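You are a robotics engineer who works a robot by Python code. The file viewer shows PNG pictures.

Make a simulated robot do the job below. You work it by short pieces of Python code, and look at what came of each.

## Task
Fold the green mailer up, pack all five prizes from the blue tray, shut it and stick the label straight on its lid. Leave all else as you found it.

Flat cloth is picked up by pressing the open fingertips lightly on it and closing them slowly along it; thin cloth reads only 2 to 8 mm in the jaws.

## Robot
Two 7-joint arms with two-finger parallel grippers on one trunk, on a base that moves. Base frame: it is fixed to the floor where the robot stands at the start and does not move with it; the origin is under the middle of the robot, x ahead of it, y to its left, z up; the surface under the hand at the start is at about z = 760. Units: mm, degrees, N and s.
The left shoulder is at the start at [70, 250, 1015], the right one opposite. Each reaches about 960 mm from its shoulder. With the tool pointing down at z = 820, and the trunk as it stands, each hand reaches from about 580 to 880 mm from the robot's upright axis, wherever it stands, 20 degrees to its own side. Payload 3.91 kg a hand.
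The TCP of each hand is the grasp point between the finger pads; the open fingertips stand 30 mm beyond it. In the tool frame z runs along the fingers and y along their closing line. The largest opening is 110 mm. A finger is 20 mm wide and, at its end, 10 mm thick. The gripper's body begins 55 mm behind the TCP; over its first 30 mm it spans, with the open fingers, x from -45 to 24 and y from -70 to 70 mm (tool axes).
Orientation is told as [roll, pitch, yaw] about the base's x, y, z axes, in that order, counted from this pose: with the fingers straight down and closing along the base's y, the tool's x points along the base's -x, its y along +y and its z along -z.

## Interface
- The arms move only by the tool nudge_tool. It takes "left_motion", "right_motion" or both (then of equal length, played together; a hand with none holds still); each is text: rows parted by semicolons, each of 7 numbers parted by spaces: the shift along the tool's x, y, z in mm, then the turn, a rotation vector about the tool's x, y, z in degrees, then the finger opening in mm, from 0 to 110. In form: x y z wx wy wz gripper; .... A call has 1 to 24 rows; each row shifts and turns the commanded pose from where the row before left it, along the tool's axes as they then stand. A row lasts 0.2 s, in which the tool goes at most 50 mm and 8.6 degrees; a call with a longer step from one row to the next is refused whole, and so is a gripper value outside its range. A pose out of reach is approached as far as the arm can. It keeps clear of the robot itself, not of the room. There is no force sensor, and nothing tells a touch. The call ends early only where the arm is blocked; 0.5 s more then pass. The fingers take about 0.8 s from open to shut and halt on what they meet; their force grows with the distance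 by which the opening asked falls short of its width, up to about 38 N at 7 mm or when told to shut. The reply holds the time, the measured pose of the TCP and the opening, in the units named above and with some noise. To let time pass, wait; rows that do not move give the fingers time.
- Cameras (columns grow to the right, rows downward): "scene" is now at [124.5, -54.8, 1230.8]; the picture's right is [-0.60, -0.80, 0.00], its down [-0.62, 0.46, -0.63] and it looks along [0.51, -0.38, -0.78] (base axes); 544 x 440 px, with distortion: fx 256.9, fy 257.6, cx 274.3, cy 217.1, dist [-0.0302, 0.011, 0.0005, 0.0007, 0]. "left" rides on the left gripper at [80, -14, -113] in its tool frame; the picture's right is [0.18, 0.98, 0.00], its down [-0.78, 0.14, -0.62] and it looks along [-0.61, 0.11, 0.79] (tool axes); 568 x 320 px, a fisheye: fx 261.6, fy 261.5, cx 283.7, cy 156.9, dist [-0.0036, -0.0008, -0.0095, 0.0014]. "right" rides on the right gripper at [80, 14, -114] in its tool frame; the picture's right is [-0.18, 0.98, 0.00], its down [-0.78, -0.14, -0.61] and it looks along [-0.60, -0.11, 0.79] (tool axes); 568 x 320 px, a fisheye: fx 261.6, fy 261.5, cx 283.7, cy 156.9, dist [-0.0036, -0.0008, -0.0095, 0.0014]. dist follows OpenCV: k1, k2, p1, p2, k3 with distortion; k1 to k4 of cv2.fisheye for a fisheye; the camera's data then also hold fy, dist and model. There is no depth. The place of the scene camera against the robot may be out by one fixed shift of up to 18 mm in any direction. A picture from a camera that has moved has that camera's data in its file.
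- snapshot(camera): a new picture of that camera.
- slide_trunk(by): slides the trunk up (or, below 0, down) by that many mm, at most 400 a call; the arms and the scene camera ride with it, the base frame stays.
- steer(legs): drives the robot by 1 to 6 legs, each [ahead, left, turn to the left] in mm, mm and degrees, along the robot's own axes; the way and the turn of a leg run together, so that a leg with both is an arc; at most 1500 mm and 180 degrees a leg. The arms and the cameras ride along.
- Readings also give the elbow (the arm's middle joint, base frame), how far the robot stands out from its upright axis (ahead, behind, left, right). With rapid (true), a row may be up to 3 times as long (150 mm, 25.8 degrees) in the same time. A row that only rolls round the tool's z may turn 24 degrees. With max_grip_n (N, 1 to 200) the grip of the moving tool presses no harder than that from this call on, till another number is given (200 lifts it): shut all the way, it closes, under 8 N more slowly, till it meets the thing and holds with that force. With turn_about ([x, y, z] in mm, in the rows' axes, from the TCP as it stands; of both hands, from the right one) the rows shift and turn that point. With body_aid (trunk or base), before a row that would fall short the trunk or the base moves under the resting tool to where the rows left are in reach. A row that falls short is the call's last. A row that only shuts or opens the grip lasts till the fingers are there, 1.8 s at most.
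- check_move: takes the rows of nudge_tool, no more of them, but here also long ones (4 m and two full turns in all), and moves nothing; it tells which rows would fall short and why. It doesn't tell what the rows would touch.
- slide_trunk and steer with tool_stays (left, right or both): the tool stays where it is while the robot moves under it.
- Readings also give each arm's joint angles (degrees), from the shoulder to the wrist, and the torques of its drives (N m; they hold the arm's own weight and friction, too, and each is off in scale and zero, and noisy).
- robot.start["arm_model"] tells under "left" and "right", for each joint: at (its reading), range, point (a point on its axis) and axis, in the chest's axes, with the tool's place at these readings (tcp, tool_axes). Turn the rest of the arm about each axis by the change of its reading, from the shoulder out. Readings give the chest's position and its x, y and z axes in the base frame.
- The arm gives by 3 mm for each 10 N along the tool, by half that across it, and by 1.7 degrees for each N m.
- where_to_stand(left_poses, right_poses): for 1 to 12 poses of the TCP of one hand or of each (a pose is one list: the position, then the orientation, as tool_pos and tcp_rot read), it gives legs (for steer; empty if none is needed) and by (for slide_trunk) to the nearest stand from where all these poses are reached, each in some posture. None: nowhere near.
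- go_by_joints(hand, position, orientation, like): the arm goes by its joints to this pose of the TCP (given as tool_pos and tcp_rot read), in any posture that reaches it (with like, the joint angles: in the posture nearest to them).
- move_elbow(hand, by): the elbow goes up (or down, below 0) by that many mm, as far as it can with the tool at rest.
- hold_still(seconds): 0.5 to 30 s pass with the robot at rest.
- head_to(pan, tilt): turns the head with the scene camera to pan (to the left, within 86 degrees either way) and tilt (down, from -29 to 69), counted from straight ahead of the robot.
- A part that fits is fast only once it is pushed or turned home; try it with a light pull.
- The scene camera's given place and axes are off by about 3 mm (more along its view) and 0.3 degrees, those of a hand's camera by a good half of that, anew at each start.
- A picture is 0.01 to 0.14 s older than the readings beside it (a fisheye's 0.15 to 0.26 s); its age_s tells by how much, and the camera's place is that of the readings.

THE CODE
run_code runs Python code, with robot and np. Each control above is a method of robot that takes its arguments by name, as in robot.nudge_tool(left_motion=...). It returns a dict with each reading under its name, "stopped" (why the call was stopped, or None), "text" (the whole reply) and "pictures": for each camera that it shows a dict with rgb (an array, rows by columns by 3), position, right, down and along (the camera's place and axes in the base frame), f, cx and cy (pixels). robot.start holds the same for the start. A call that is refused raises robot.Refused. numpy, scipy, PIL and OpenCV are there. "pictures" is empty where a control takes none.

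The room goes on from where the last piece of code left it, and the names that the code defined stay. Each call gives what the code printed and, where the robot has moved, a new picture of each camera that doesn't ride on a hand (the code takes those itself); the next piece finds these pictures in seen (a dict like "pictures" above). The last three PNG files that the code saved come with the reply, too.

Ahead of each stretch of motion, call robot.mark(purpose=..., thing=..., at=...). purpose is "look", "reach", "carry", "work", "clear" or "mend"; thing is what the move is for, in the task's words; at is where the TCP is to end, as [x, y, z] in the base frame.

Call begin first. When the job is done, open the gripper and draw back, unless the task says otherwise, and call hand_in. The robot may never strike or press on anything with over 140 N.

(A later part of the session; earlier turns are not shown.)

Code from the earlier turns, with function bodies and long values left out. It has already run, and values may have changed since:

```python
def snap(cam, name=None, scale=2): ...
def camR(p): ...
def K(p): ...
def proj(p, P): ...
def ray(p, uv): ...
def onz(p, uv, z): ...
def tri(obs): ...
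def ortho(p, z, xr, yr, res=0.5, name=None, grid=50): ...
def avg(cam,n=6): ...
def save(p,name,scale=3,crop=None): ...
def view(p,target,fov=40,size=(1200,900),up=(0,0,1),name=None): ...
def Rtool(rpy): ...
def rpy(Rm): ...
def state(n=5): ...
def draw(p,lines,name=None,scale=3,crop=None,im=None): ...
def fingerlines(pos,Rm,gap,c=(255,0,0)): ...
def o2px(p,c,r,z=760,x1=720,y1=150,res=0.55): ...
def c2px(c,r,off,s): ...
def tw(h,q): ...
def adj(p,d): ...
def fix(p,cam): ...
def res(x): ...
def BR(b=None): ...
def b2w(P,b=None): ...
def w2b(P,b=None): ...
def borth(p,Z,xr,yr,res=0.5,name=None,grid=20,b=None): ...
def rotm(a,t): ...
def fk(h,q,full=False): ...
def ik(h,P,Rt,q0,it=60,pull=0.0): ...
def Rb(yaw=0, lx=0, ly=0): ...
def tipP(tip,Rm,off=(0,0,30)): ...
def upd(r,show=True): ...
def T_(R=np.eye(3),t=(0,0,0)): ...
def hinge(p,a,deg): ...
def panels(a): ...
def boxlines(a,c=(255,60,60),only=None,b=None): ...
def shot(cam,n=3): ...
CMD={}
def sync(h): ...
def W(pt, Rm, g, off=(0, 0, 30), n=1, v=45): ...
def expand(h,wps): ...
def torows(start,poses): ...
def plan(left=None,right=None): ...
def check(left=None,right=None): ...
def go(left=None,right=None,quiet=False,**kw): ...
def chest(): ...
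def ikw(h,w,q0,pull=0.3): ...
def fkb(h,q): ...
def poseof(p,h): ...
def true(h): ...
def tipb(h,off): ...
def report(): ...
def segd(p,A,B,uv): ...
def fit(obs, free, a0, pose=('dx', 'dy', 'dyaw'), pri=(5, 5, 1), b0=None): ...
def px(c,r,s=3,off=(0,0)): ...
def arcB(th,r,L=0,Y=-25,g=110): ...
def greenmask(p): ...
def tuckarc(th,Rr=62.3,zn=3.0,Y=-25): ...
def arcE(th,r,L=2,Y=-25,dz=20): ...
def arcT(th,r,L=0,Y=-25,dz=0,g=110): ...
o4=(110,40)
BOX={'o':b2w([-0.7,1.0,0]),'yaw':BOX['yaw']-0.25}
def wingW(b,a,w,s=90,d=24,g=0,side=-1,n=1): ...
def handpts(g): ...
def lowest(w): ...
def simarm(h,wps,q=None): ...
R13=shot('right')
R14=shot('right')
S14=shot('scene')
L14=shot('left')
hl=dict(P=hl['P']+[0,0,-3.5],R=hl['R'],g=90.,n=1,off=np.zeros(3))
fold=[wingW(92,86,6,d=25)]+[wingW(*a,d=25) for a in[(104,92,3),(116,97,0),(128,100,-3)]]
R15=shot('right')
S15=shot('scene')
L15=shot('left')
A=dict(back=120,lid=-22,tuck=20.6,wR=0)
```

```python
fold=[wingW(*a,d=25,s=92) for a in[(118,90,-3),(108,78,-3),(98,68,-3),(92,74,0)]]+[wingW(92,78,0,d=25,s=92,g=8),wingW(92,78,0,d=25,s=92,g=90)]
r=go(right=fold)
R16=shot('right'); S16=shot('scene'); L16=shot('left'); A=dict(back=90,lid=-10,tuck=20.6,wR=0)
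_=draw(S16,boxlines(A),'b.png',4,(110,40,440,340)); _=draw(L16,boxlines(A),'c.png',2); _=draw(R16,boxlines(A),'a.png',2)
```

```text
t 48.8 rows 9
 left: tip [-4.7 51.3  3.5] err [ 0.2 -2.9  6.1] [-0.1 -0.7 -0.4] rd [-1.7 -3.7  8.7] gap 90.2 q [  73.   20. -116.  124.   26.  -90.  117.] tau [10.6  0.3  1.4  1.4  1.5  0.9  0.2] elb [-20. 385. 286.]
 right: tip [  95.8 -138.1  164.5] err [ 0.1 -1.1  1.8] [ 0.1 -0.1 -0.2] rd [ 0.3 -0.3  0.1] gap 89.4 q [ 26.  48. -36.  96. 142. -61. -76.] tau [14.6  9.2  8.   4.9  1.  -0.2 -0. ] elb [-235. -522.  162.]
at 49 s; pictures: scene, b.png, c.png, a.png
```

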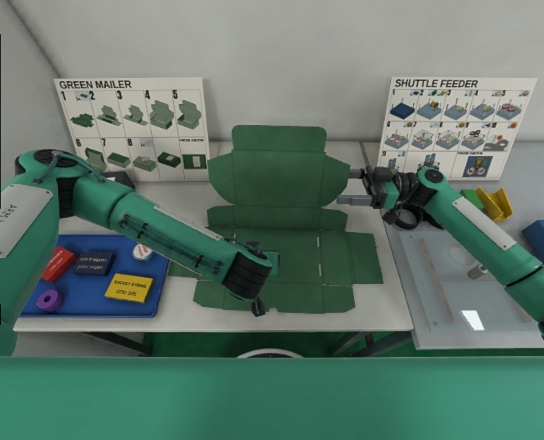

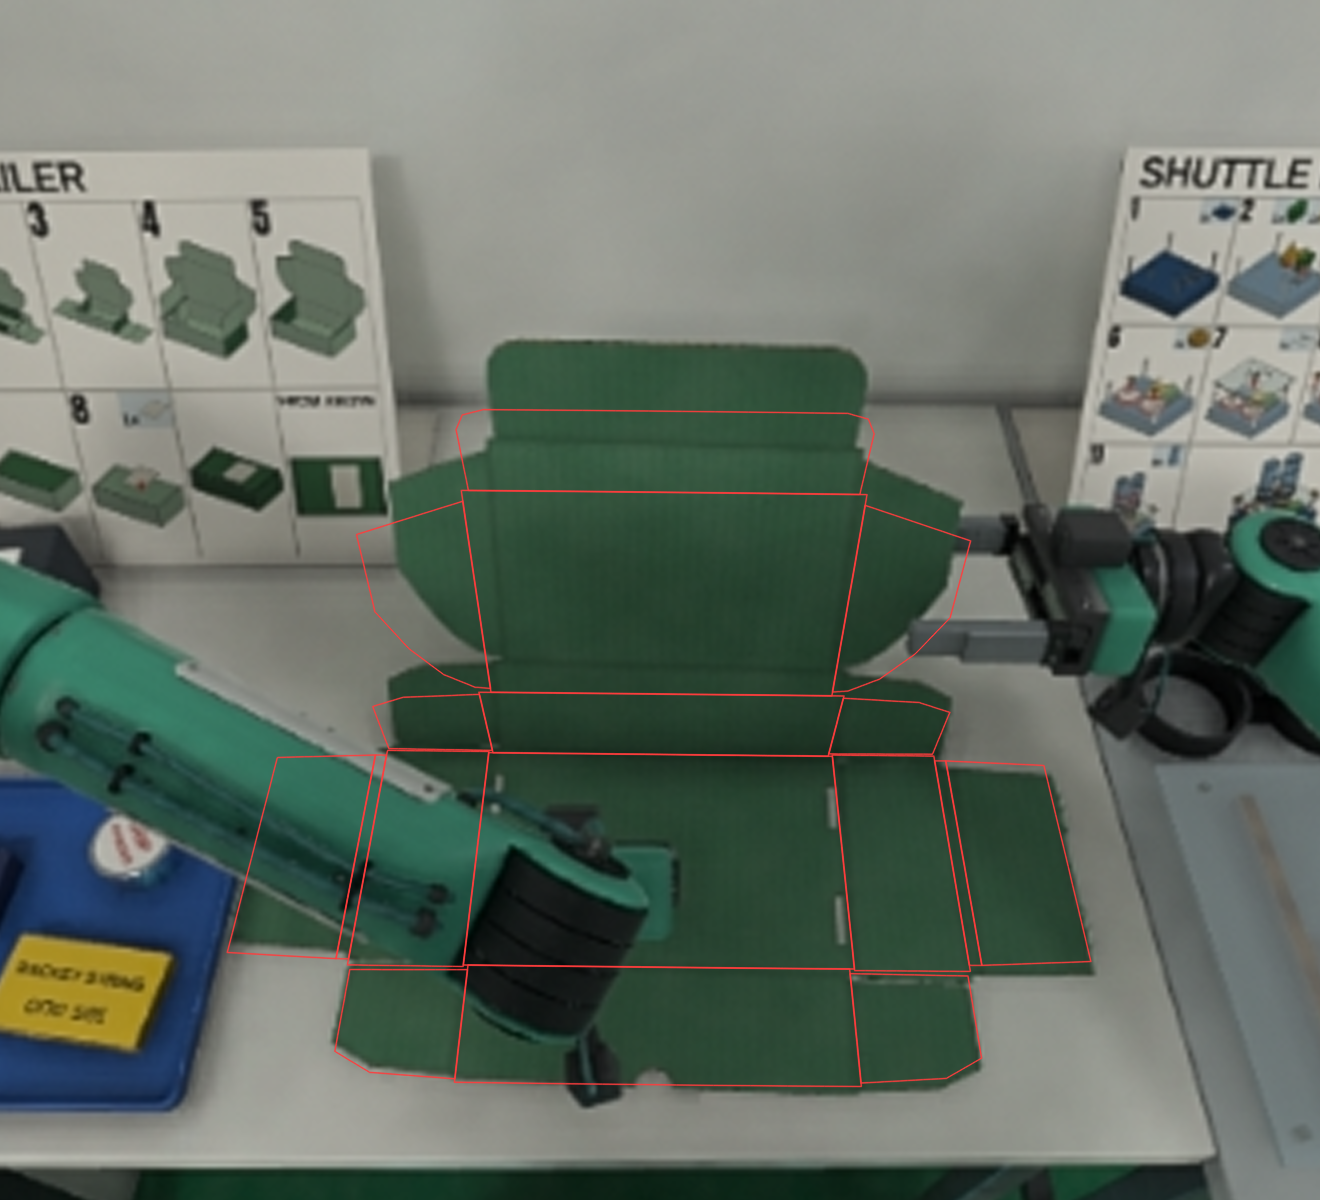

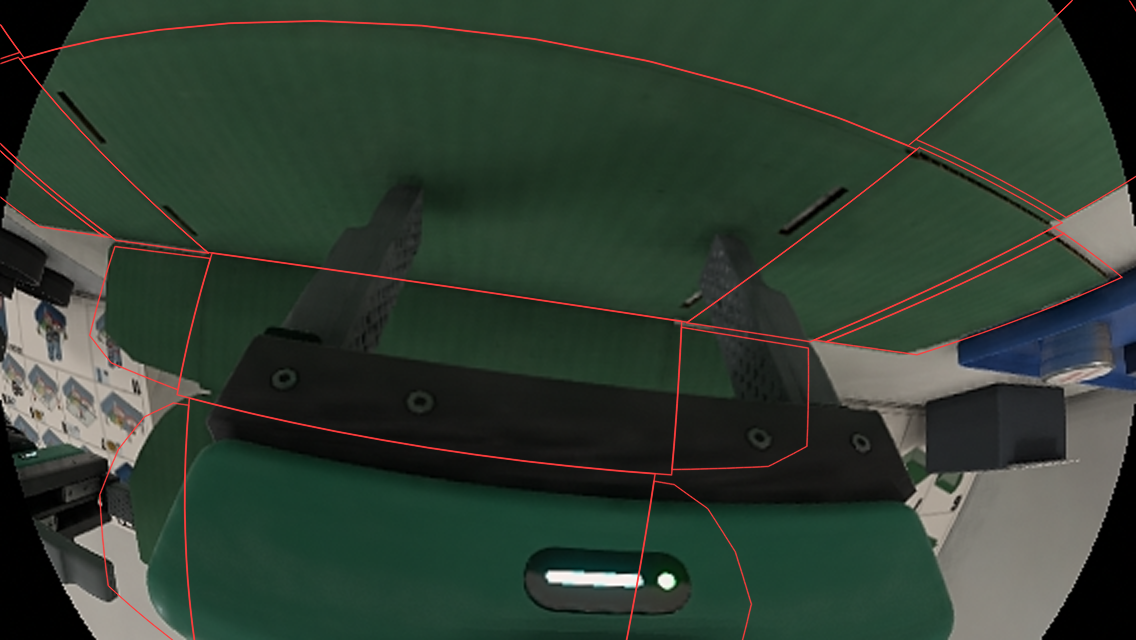

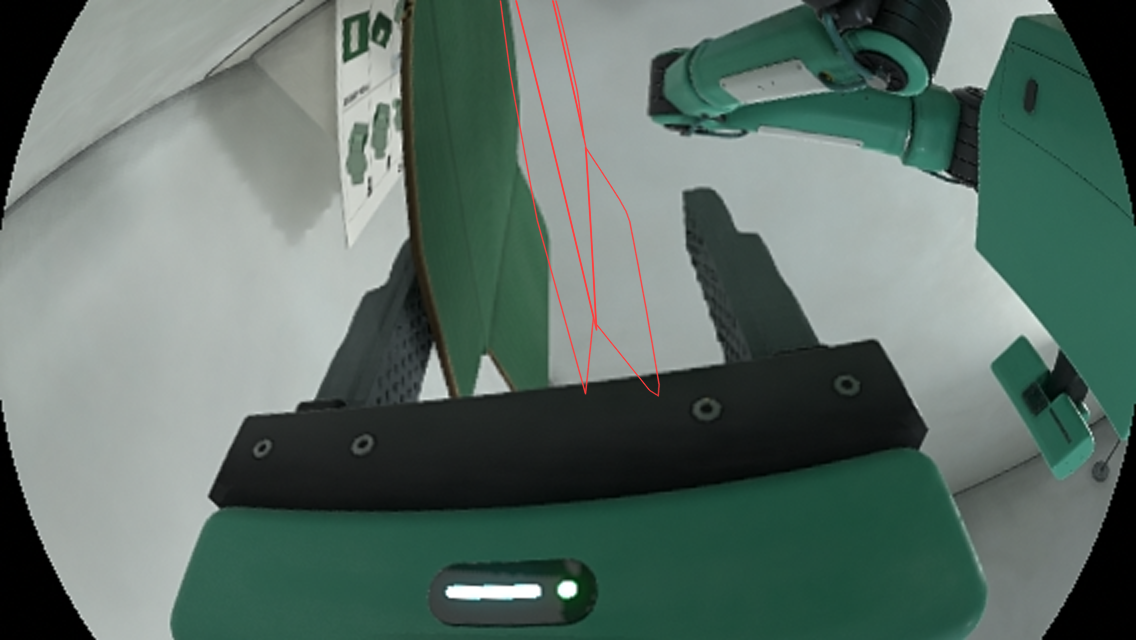

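```python
obs=[(R16,'lid',2,px(518,166,2)),(R16,'lid',1,px(485,350,2)),(R16,'wR',4,px(416,245,2)),(L16,'eBR',2,px(106,336,2)),(L16,'eBR',1,px(110,245,2)),
     (S16,'tuck',(3,4),px(680,343,4,o4)),(S16,'wL',5,px(391,483,4,o4)),(S16,'wR',5,px(963,502,4,o4)),(S16,'eBR',2,px(951,698,4,o4)),(S16,'eBL',2,px(389,679,4,o4)),
     (S16,'iR',2,px(1050,773,4,o4)),(S16,'iR',3,px(1093,974,4,o4)),(S16,'eFL',2,px(334,1042,4,o4)),(S16,'eFR',2,px(980,1069,4,o4)),(L16,'oL',3,px(1053,222,2))]
a,b=fit(obs,['back','lid','tuck','wR'],dict(back=70,lid=0,tuck=20,wR=0),pri=(4,4,2))
_=draw(S16,boxlines(a,b=b),'b.png',4,(110,40,440,340)); _=draw(R16,boxlines(a,b=b),'a.png',3,(120,0,400,240))
```

```text
{'back': np.float64(65.9), 'lid': np.float64(6.6), 'tuck': np.float64(10.0), 'wR': np.float64(6.6), 'dx': np.float64(-0.5), 'dy': np.float64(-2.0), 'dyaw': np.float64(-1.3)} res [ 0.4 -3.7 -0.8 -0.   0.   1.2 -0.6 -1.4 -1.1 -1.1  0.  -2.   1.2  0.4  1.6 -0.3 -0.9 -0.7 -0.1  0.  -0.   0.  -0.8 -0.   0.6  0.2 -0.8  0.1  2.3]
at 49 s; pictures: b.png, a.png
```

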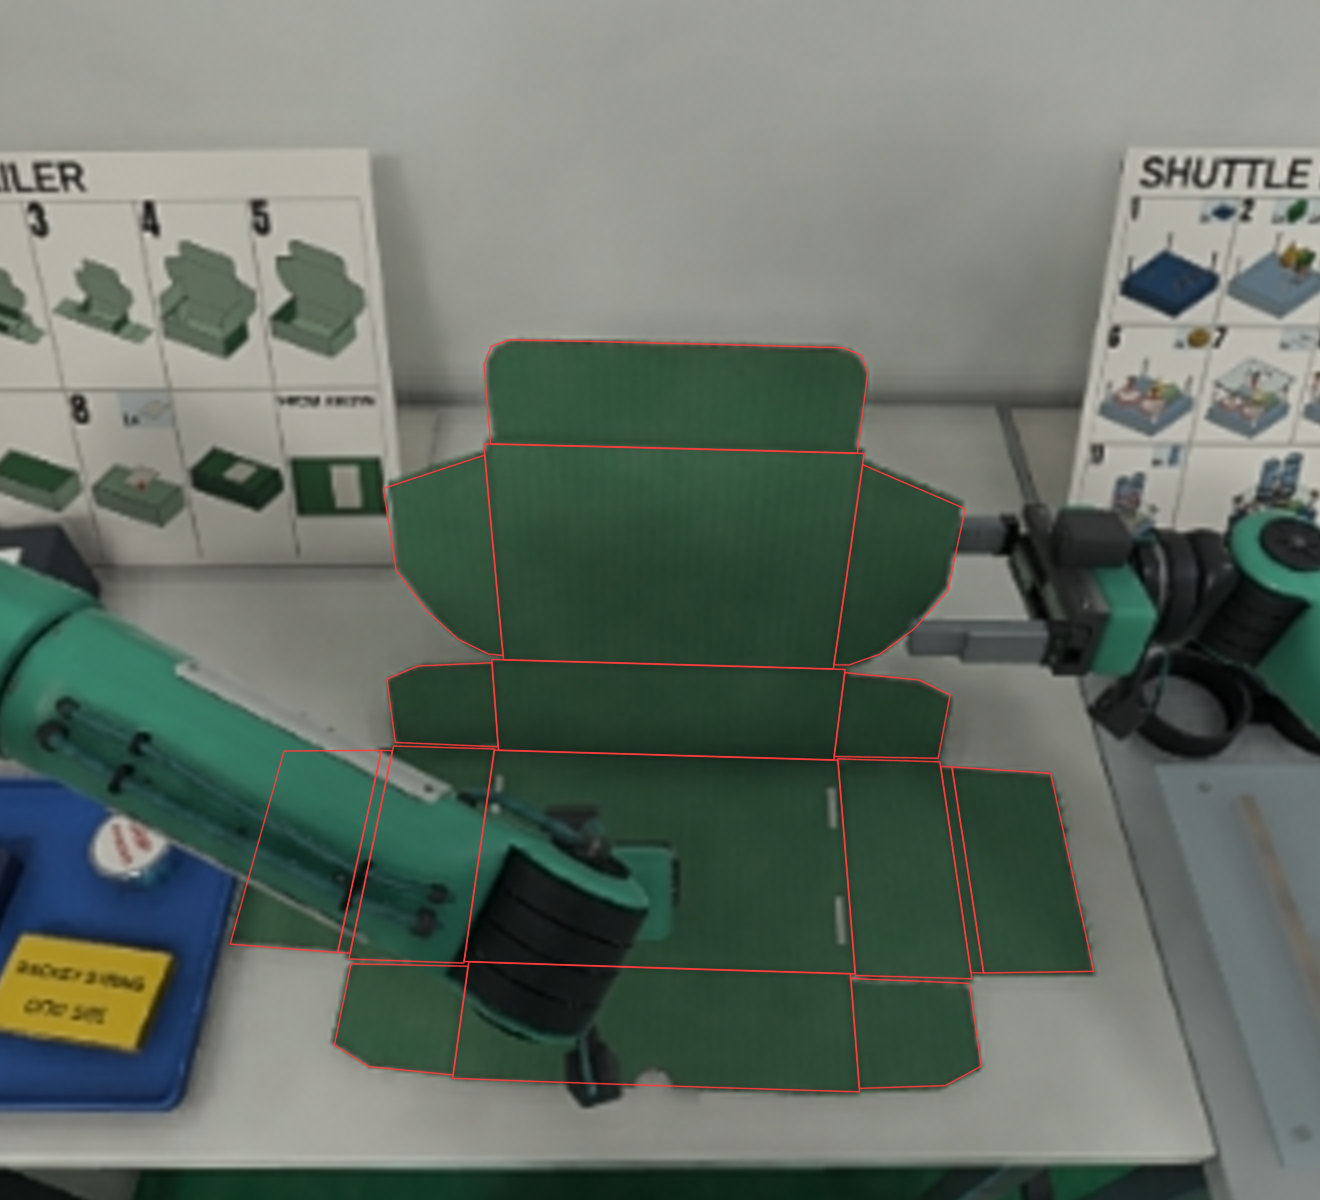

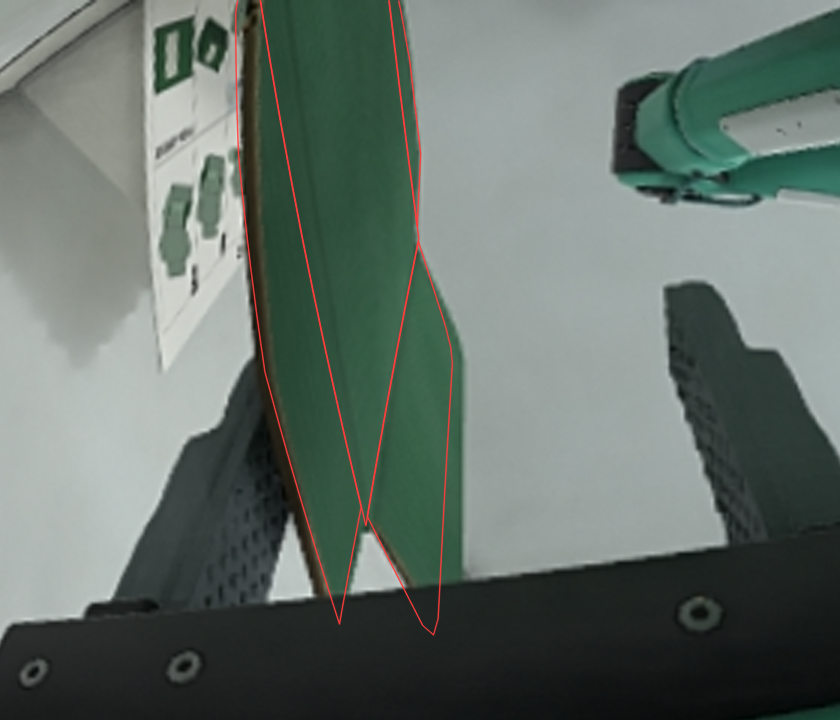

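```python
BOX={'o':b2w([-0.5,-1.5,0]),'yaw':BOX['yaw']-1.25}
def wingW(b,a,w,s=95,d=25,g=0,side=-1,n=1,ga=20):
    b,a,w,ga=np.radians([b,a,w,ga]); H=np.array([79+73.5*np.cos(b),0,73.5*np.sin(b)-0.8])
    es=np.array([np.cos(a),0,np.sin(a)]); nn=np.array([-np.sin(a),0,np.cos(a)]); Y=np.array([0,side,0.])
    o=Y*np.cos(w)+nn*np.sin(w); z=-(o*np.cos(ga)+es*np.sin(ga)); x=-es*np.cos(ga)+o*np.sin(ga); Rm=np.stack([x,np.cross(z,x),z],1)
    return W(H+s*es+112*Y+d*o,Rm,g,n=n)
grip=[wingW(80,82,3,s=88,g=50),wingW(80,82,3,s=88,g=0)]
fold=[wingW(*a,s=88) for a in[(92,90,2),(105,96,1),(118,101,0),(130,105,0),(142,108,0),(152,110,0)]]
print([round(lowest(w)) for w in fold]); check(right=grip+fold)
robot.mark(purpose="work", thing="green mailer (crease the back wall)", at=fold[-1]['P'].round().tolist())
r=go(right=grip+fold)
R17=shot('right'); S17=shot('scene'); L17=shot('left'); A=dict(back=147,lid=-37,tuck=15,wR=0)
_=draw(S17,boxlines(A),'b.png',4,(110,40,440,340)); _=draw(L17,boxlines(A),'c.png',2); _=draw(R17,boxlines(A),'a.png',2)
```

```text
[106, 100, 91, 80, 67, 55]
10 rows: every row is in reach
t 51.9 rows 10
 left: tip [-5.4 52.7  3.5] err [ 0.2 -2.9  6.1] [-0.1 -0.6 -0.4] rd [-1.8 -3.7  8.8] gap 90.3 q [  73.   20. -116.  124.   26.  -90.  117.] tau [12.3  1.   3.2  2.1  0.7  0.3  0.1] elb [-28. 386. 286.]
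 right: tip [ -19.4 -138.2  125.7] err [-3.8 -1.2  9.1] [ 0.3 -1.5 -0.3] rd [-2.  -1.1  8.8] gap 2.4 q [ 11.  65. -36. 123. 122. -37. -96.] tau [ 3.4 13.6  1.   0.6 -0.8 -0.9  0.4] elb [-309. -600.  233.]
at 53 s; pictures: scene, b.png, c.png, a.png
```

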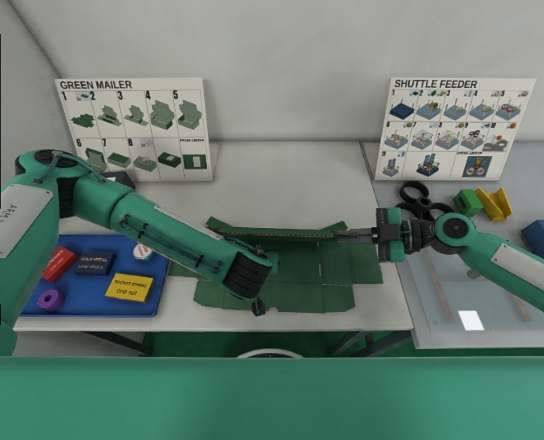

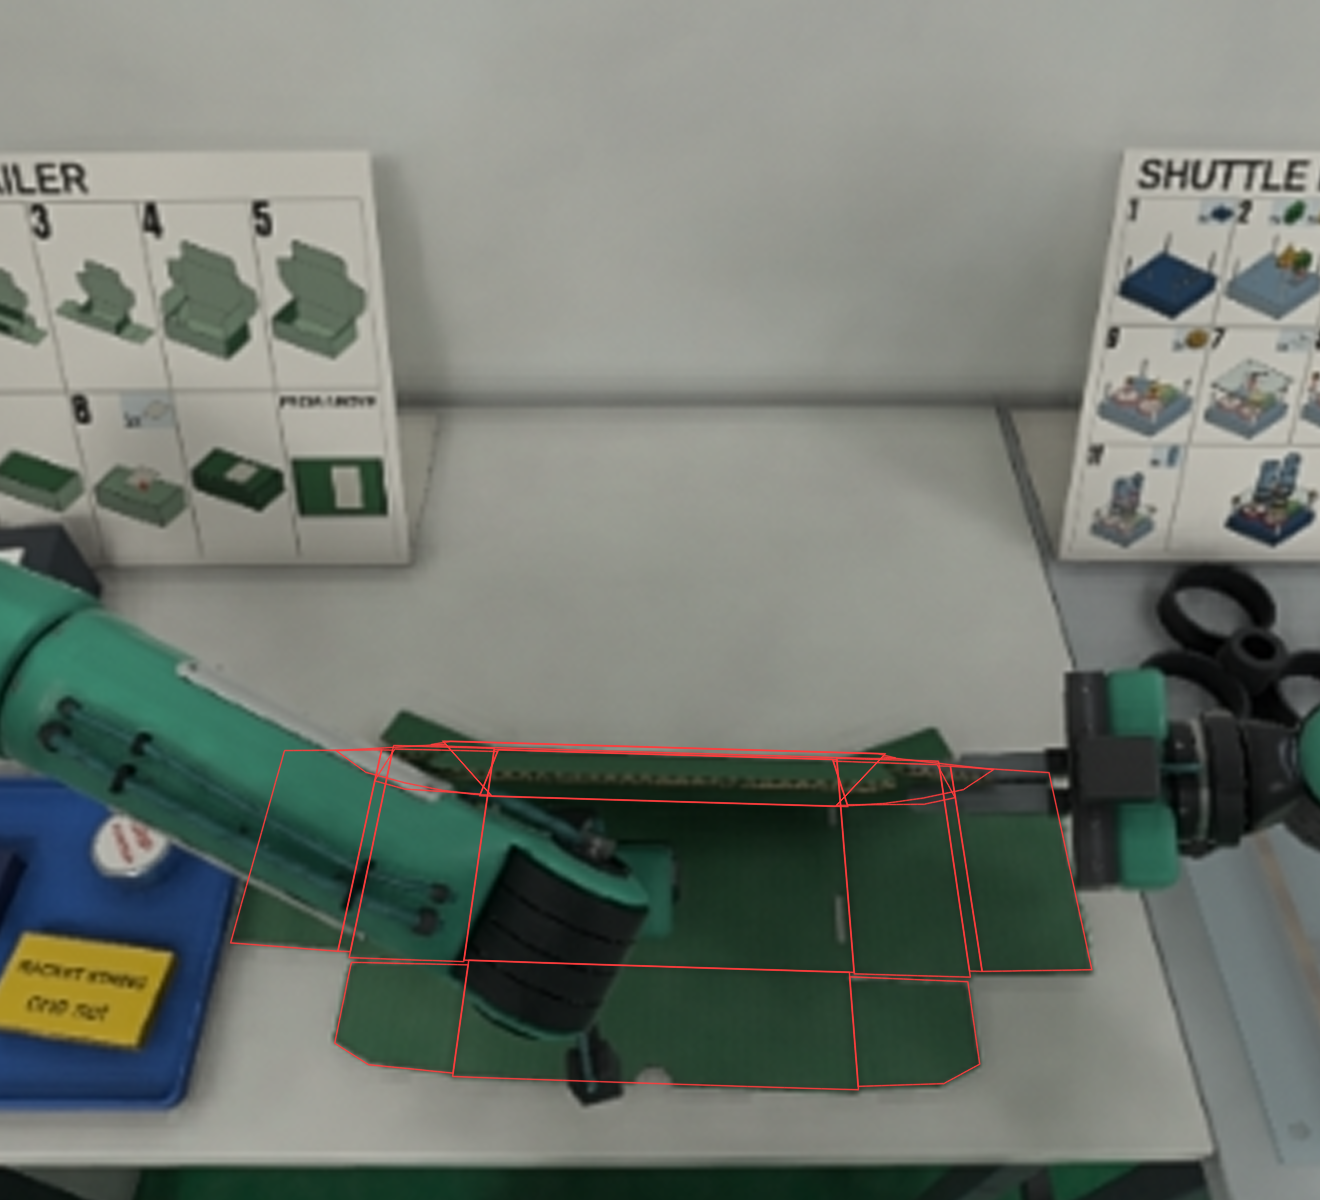

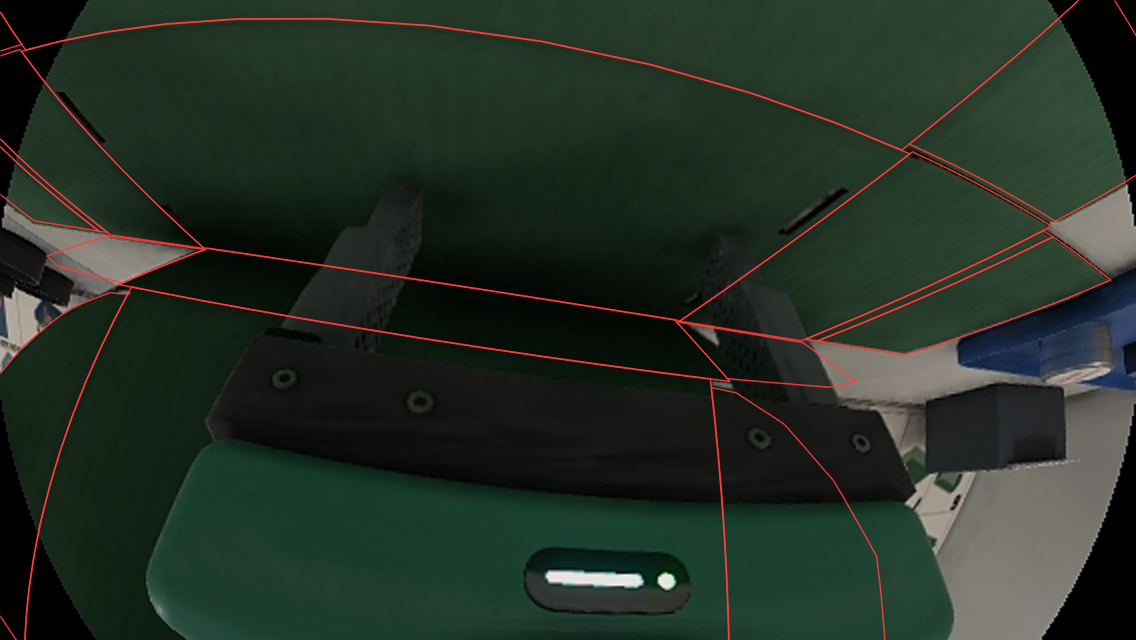

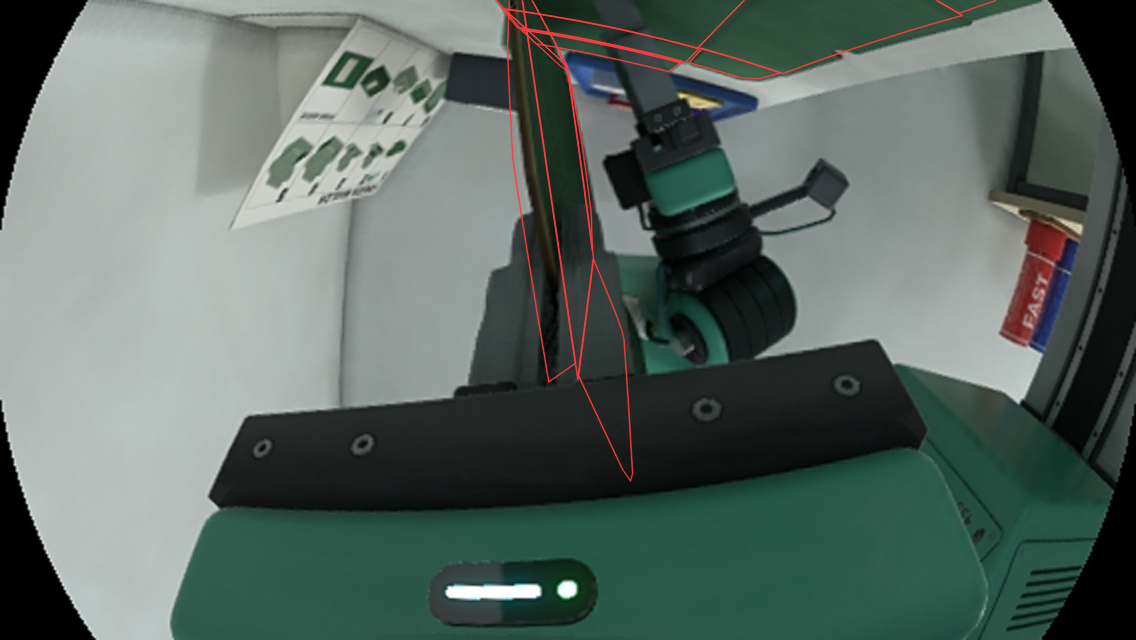

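```python
fold=[wingW(*a,s=89) for a in[(140,106,0),(126,99,0),(112,91,0),(100,85,0),(91,80,0)]]+[wingW(91,80,0,s=89,g=8),wingW(91,80,0,s=89,g=90)]
r=go(right=fold)
R18=shot('right'); S18=shot('scene'); L18=shot('left'); A=dict(back=90,lid=-10,tuck=15,wR=0)
_=draw(S18,boxlines(A),'b.png',4,(110,40,440,340)); _=draw(L18,boxlines(A),'c.png',2); _=draw(R18,boxlines(A),'a.png',2)
```

```text
t 55.1 rows 7
 left: tip [-7.4 51.7  4.5] err [-1.9 -3.9  7.1] [-0.1 -0.7 -0.4] rd [-1.8 -3.8  8.7] gap 90.3 q [  73.   20. -116.  124.   26.  -90.  117.] tau [10.6  0.8  1.   0.9  1.5  0.9  0.3] elb [-28. 386. 286.]
 right: tip [  93.6 -137.6  163.8] err [ 0.6 -0.7  3.2] [0.4 0.1 0.2] rd [ 0.8 -0.4  1.3] gap 90.0 q [ 37.  53. -45. 102. 127. -61. -63.] tau [15.9  8.3  8.8  4.1  0.9  0.1 -0. ] elb [-200. -549.  216.]
at 55 s; pictures: scene, b.png, c.png, a.png
```

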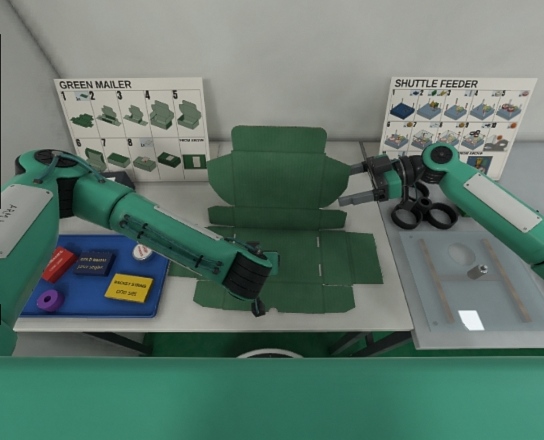

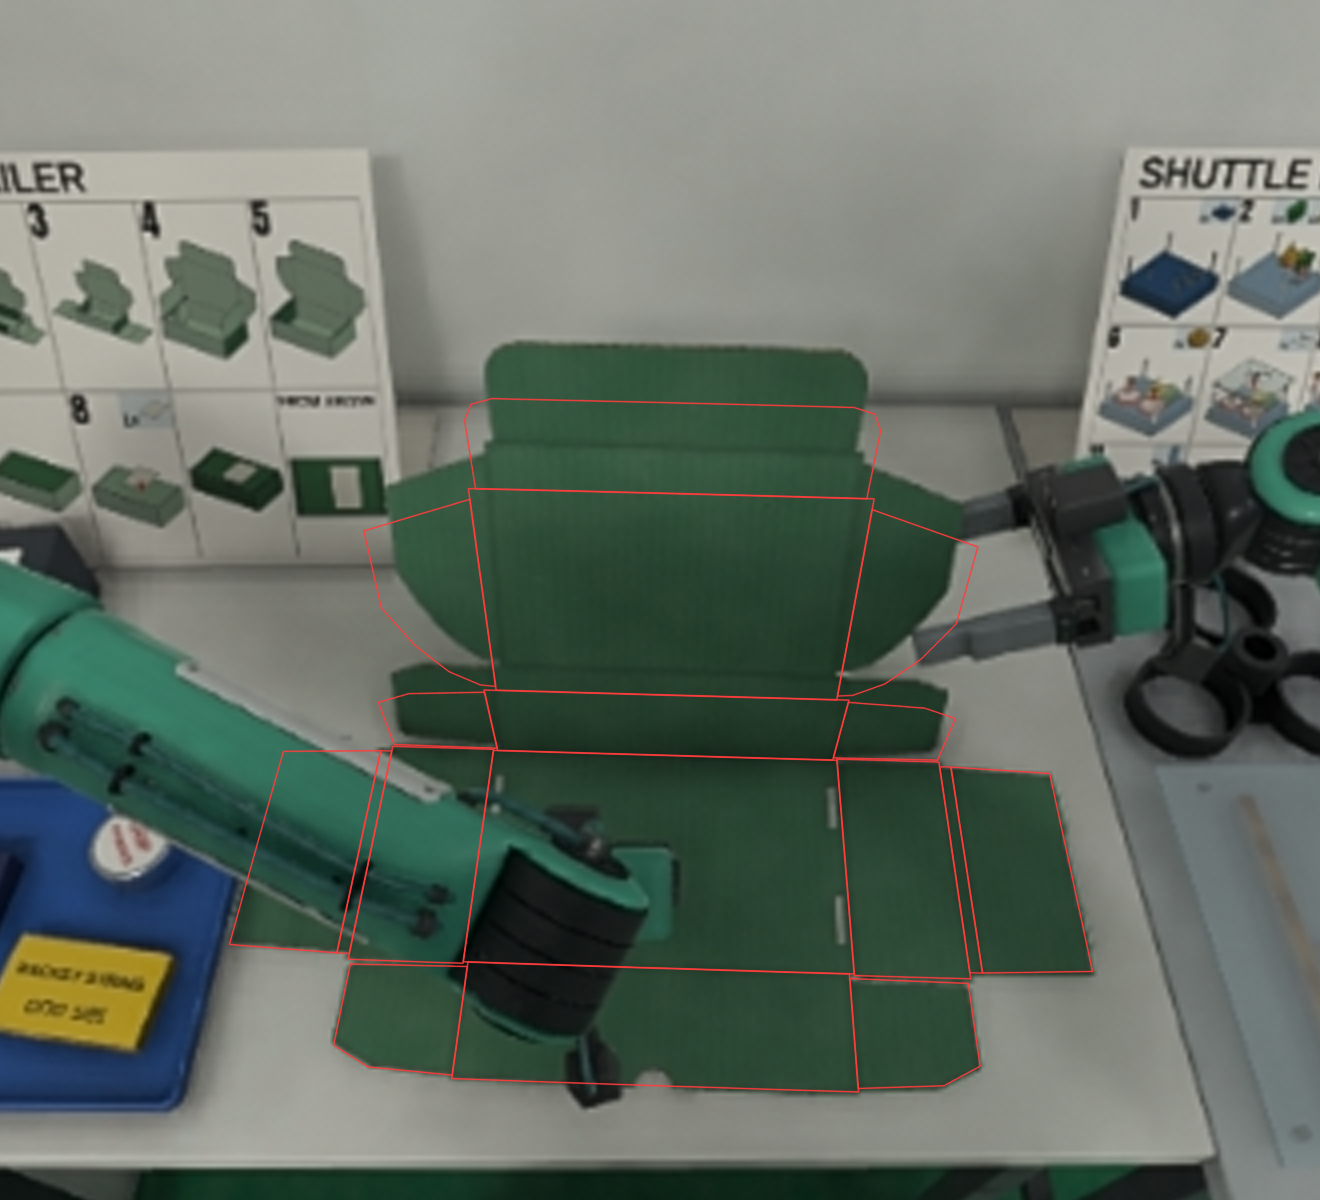

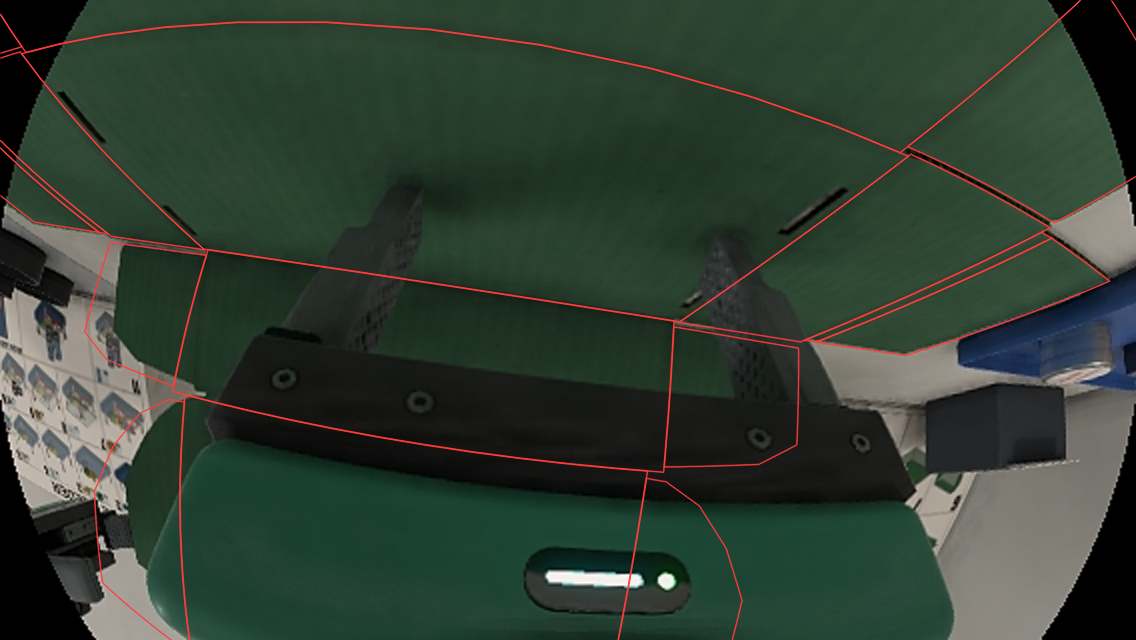

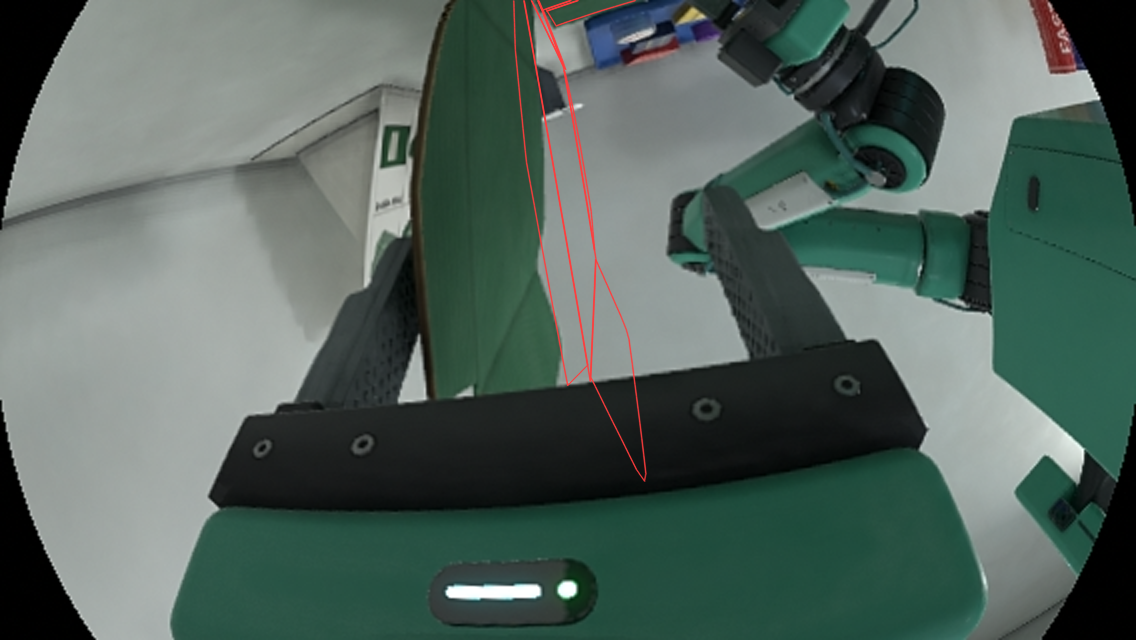

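```python
w=wingW(72,66,0,s=89,g=110)
robot.mark(purpose="clear", thing="green mailer (let the lid stand free)", at=w['P'].round().tolist())
r=go(right=[w])
R19=shot('right'); S19=shot('scene'); L19=shot('left'); A=dict(back=55,lid=-5,tuck=15,wR=0)
_=draw(S19,boxlines(A),'b.png',4,(110,40,440,340)); _=draw(L19,boxlines(A),'c.png',2); _=draw(R19,boxlines(A),'a.png',2)
```

```text
t 56.0 rows 2
 left: tip [-7.3 51.7  4.5] err [-1.8 -3.9  7.1] [-0.1 -0.7 -0.4] rd [-1.8 -3.8  8.7] gap 90.3 q [  73.   20. -116.  124.   26.  -90.  117.] tau [9.4 1.4 0.7 0.5 1.4 1.2 0.2] elb [-28. 386. 286.]
 right: tip [ 137.7 -138.6  154.7] err [ 0.  -1.6  4.1] [0.3 0.4 0.3] rd [-0.6 -0.1  1.6] gap 110.2 q [ 44.  47. -49.  88. 130. -70. -55.] tau [17.4  7.8  8.6  4.3  0.9  0.2  0. ] elb [-159. -523.  212.]
at 56 s; pictures: scene, b.png, c.png, a.png
```

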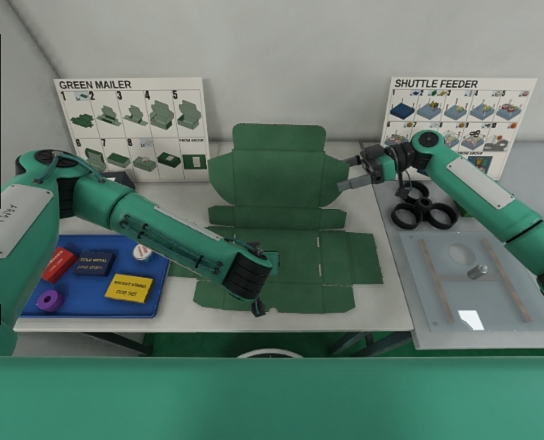

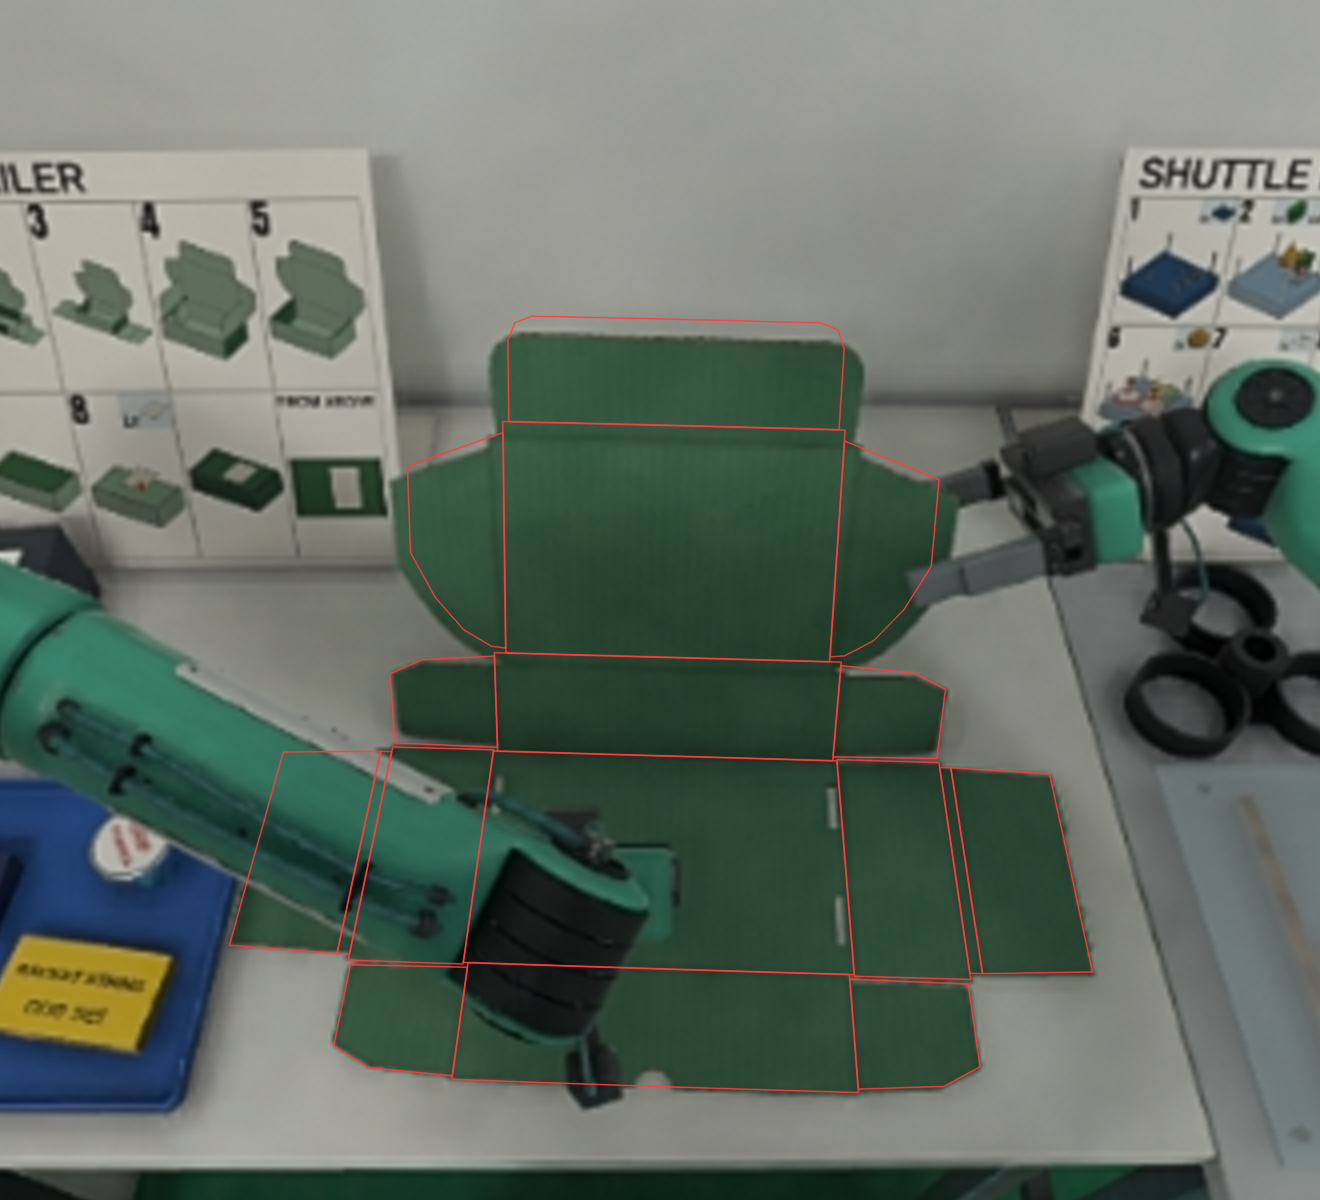

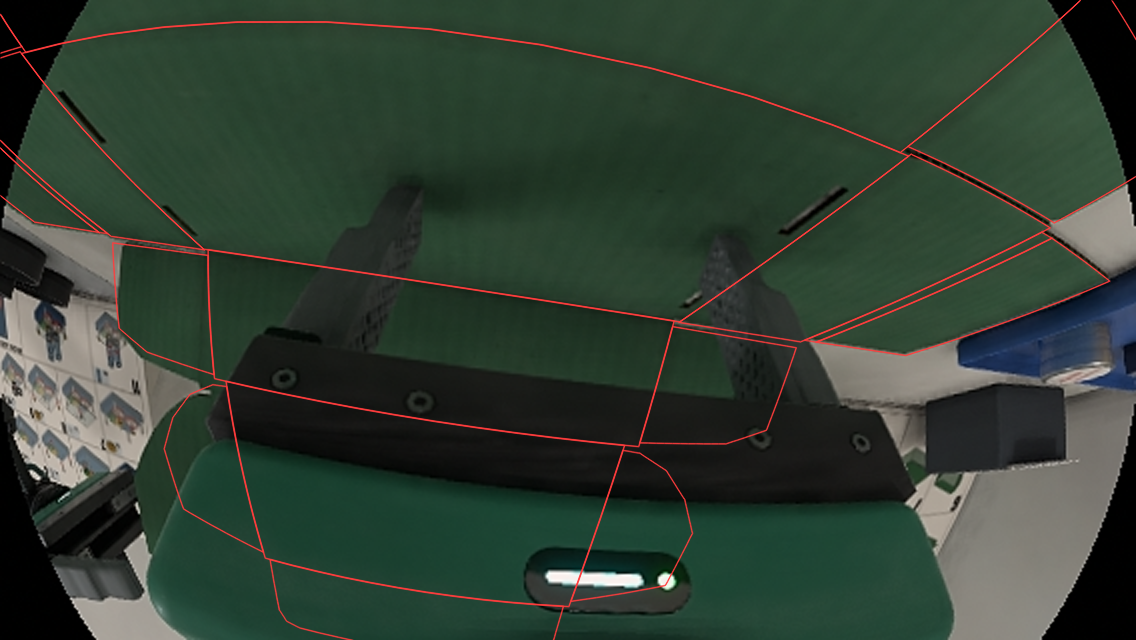

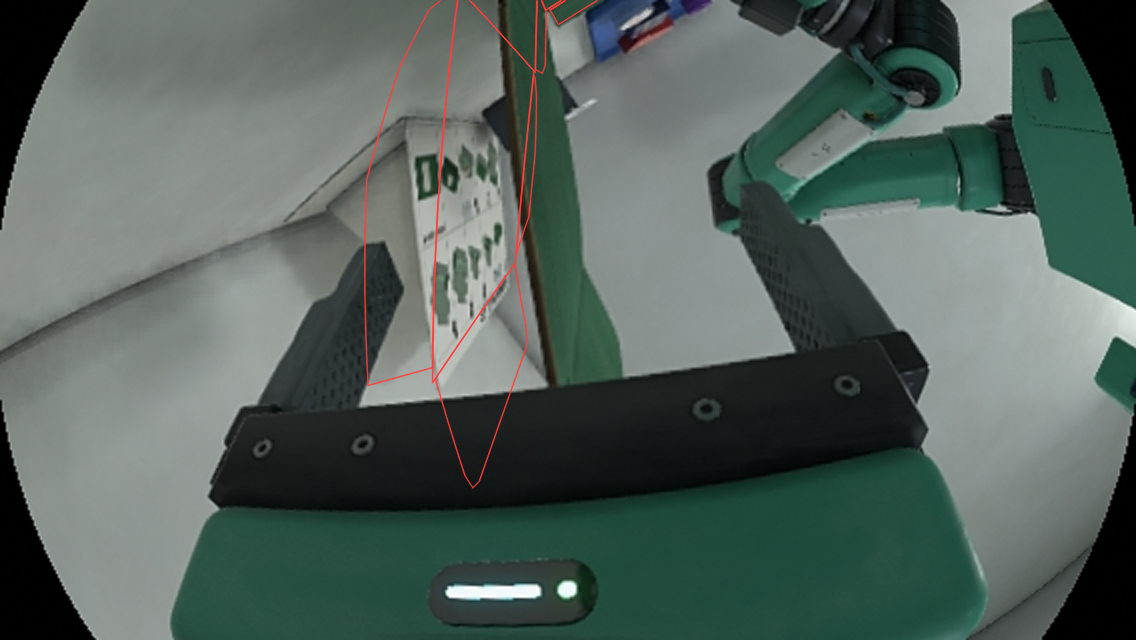

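```python
obs=[(R19,'lid',2,px(585,268,2)),(R19,'wR',(4,5),px(543,330,2)),(R19,'tuck',(4,3),px(621,365,2)),(L19,'eBR',2,px(116,329,2)),(L19,'eBR',1,px(123,245,2)),(L19,'back',1,px(203,388,2)),
     (S19,'tuck',(3,4),px(680,336,4,o4)),(S19,'wL',5,px(393,480,4,o4)),(S19,'wR',5,px(958,495,4,o4)),(S19,'eBR',2,px(946,689,4,o4)),(S19,'eBL',2,px(392,674,4,o4)),(S19,'eBR',1,px(938,752,4,o4)),(S19,'eBL',1,px(399,735,4,o4)),
     (S19,'iR',2,px(1050,774,4,o4)),(S19,'iR',3,px(1093,974,4,o4)),(S19,'eFL',2,px(334,1043,4,o4)),(S19,'eFR',2,px(980,1069,4,o4)),(L19,'oL',3,px(1051,224,2))]
a,b=fit(obs,['back','lid','tuck','wR','eBR','eBL'],dict(back=68,lid=0,tuck=15,wR=0),pri=(2,2,0.5))
_=draw(S19,boxlines(a,b=b),'b.png',4,(110,40,440,340)); _=draw(R19,boxlines(a,b=b),'a.png',3,(120,0,400,240)); _=draw(L19,boxlines(a,b=b),'c.png',3)
```

```text
{'back': np.float64(65.9), 'lid': np.float64(-0.5), 'tuck': np.float64(17.0), 'wR': np.float64(4.9), 'eBR': np.float64(-7.2), 'eBL': np.float64(-8.0), 'dx': np.float64(-0.1), 'dy': np.float64(-0.7), 'dyaw': np.float64(0.1)} res [-0.8 -3.9 -0.   0.   0.7  0.5 -1.  -1.5 -1.  -0.6 -0.1 -1.   0.   0.1  0.5 -0.1 -0.2 -0.3 -0.3 -1.  -0.2  0.1  0.2 -0.  -0.2  0.  -0.7  0.1  0.7  0.2 -0.7
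 -0.8  1.2]
at 56 s; pictures: b.png, a.png, c.png
```

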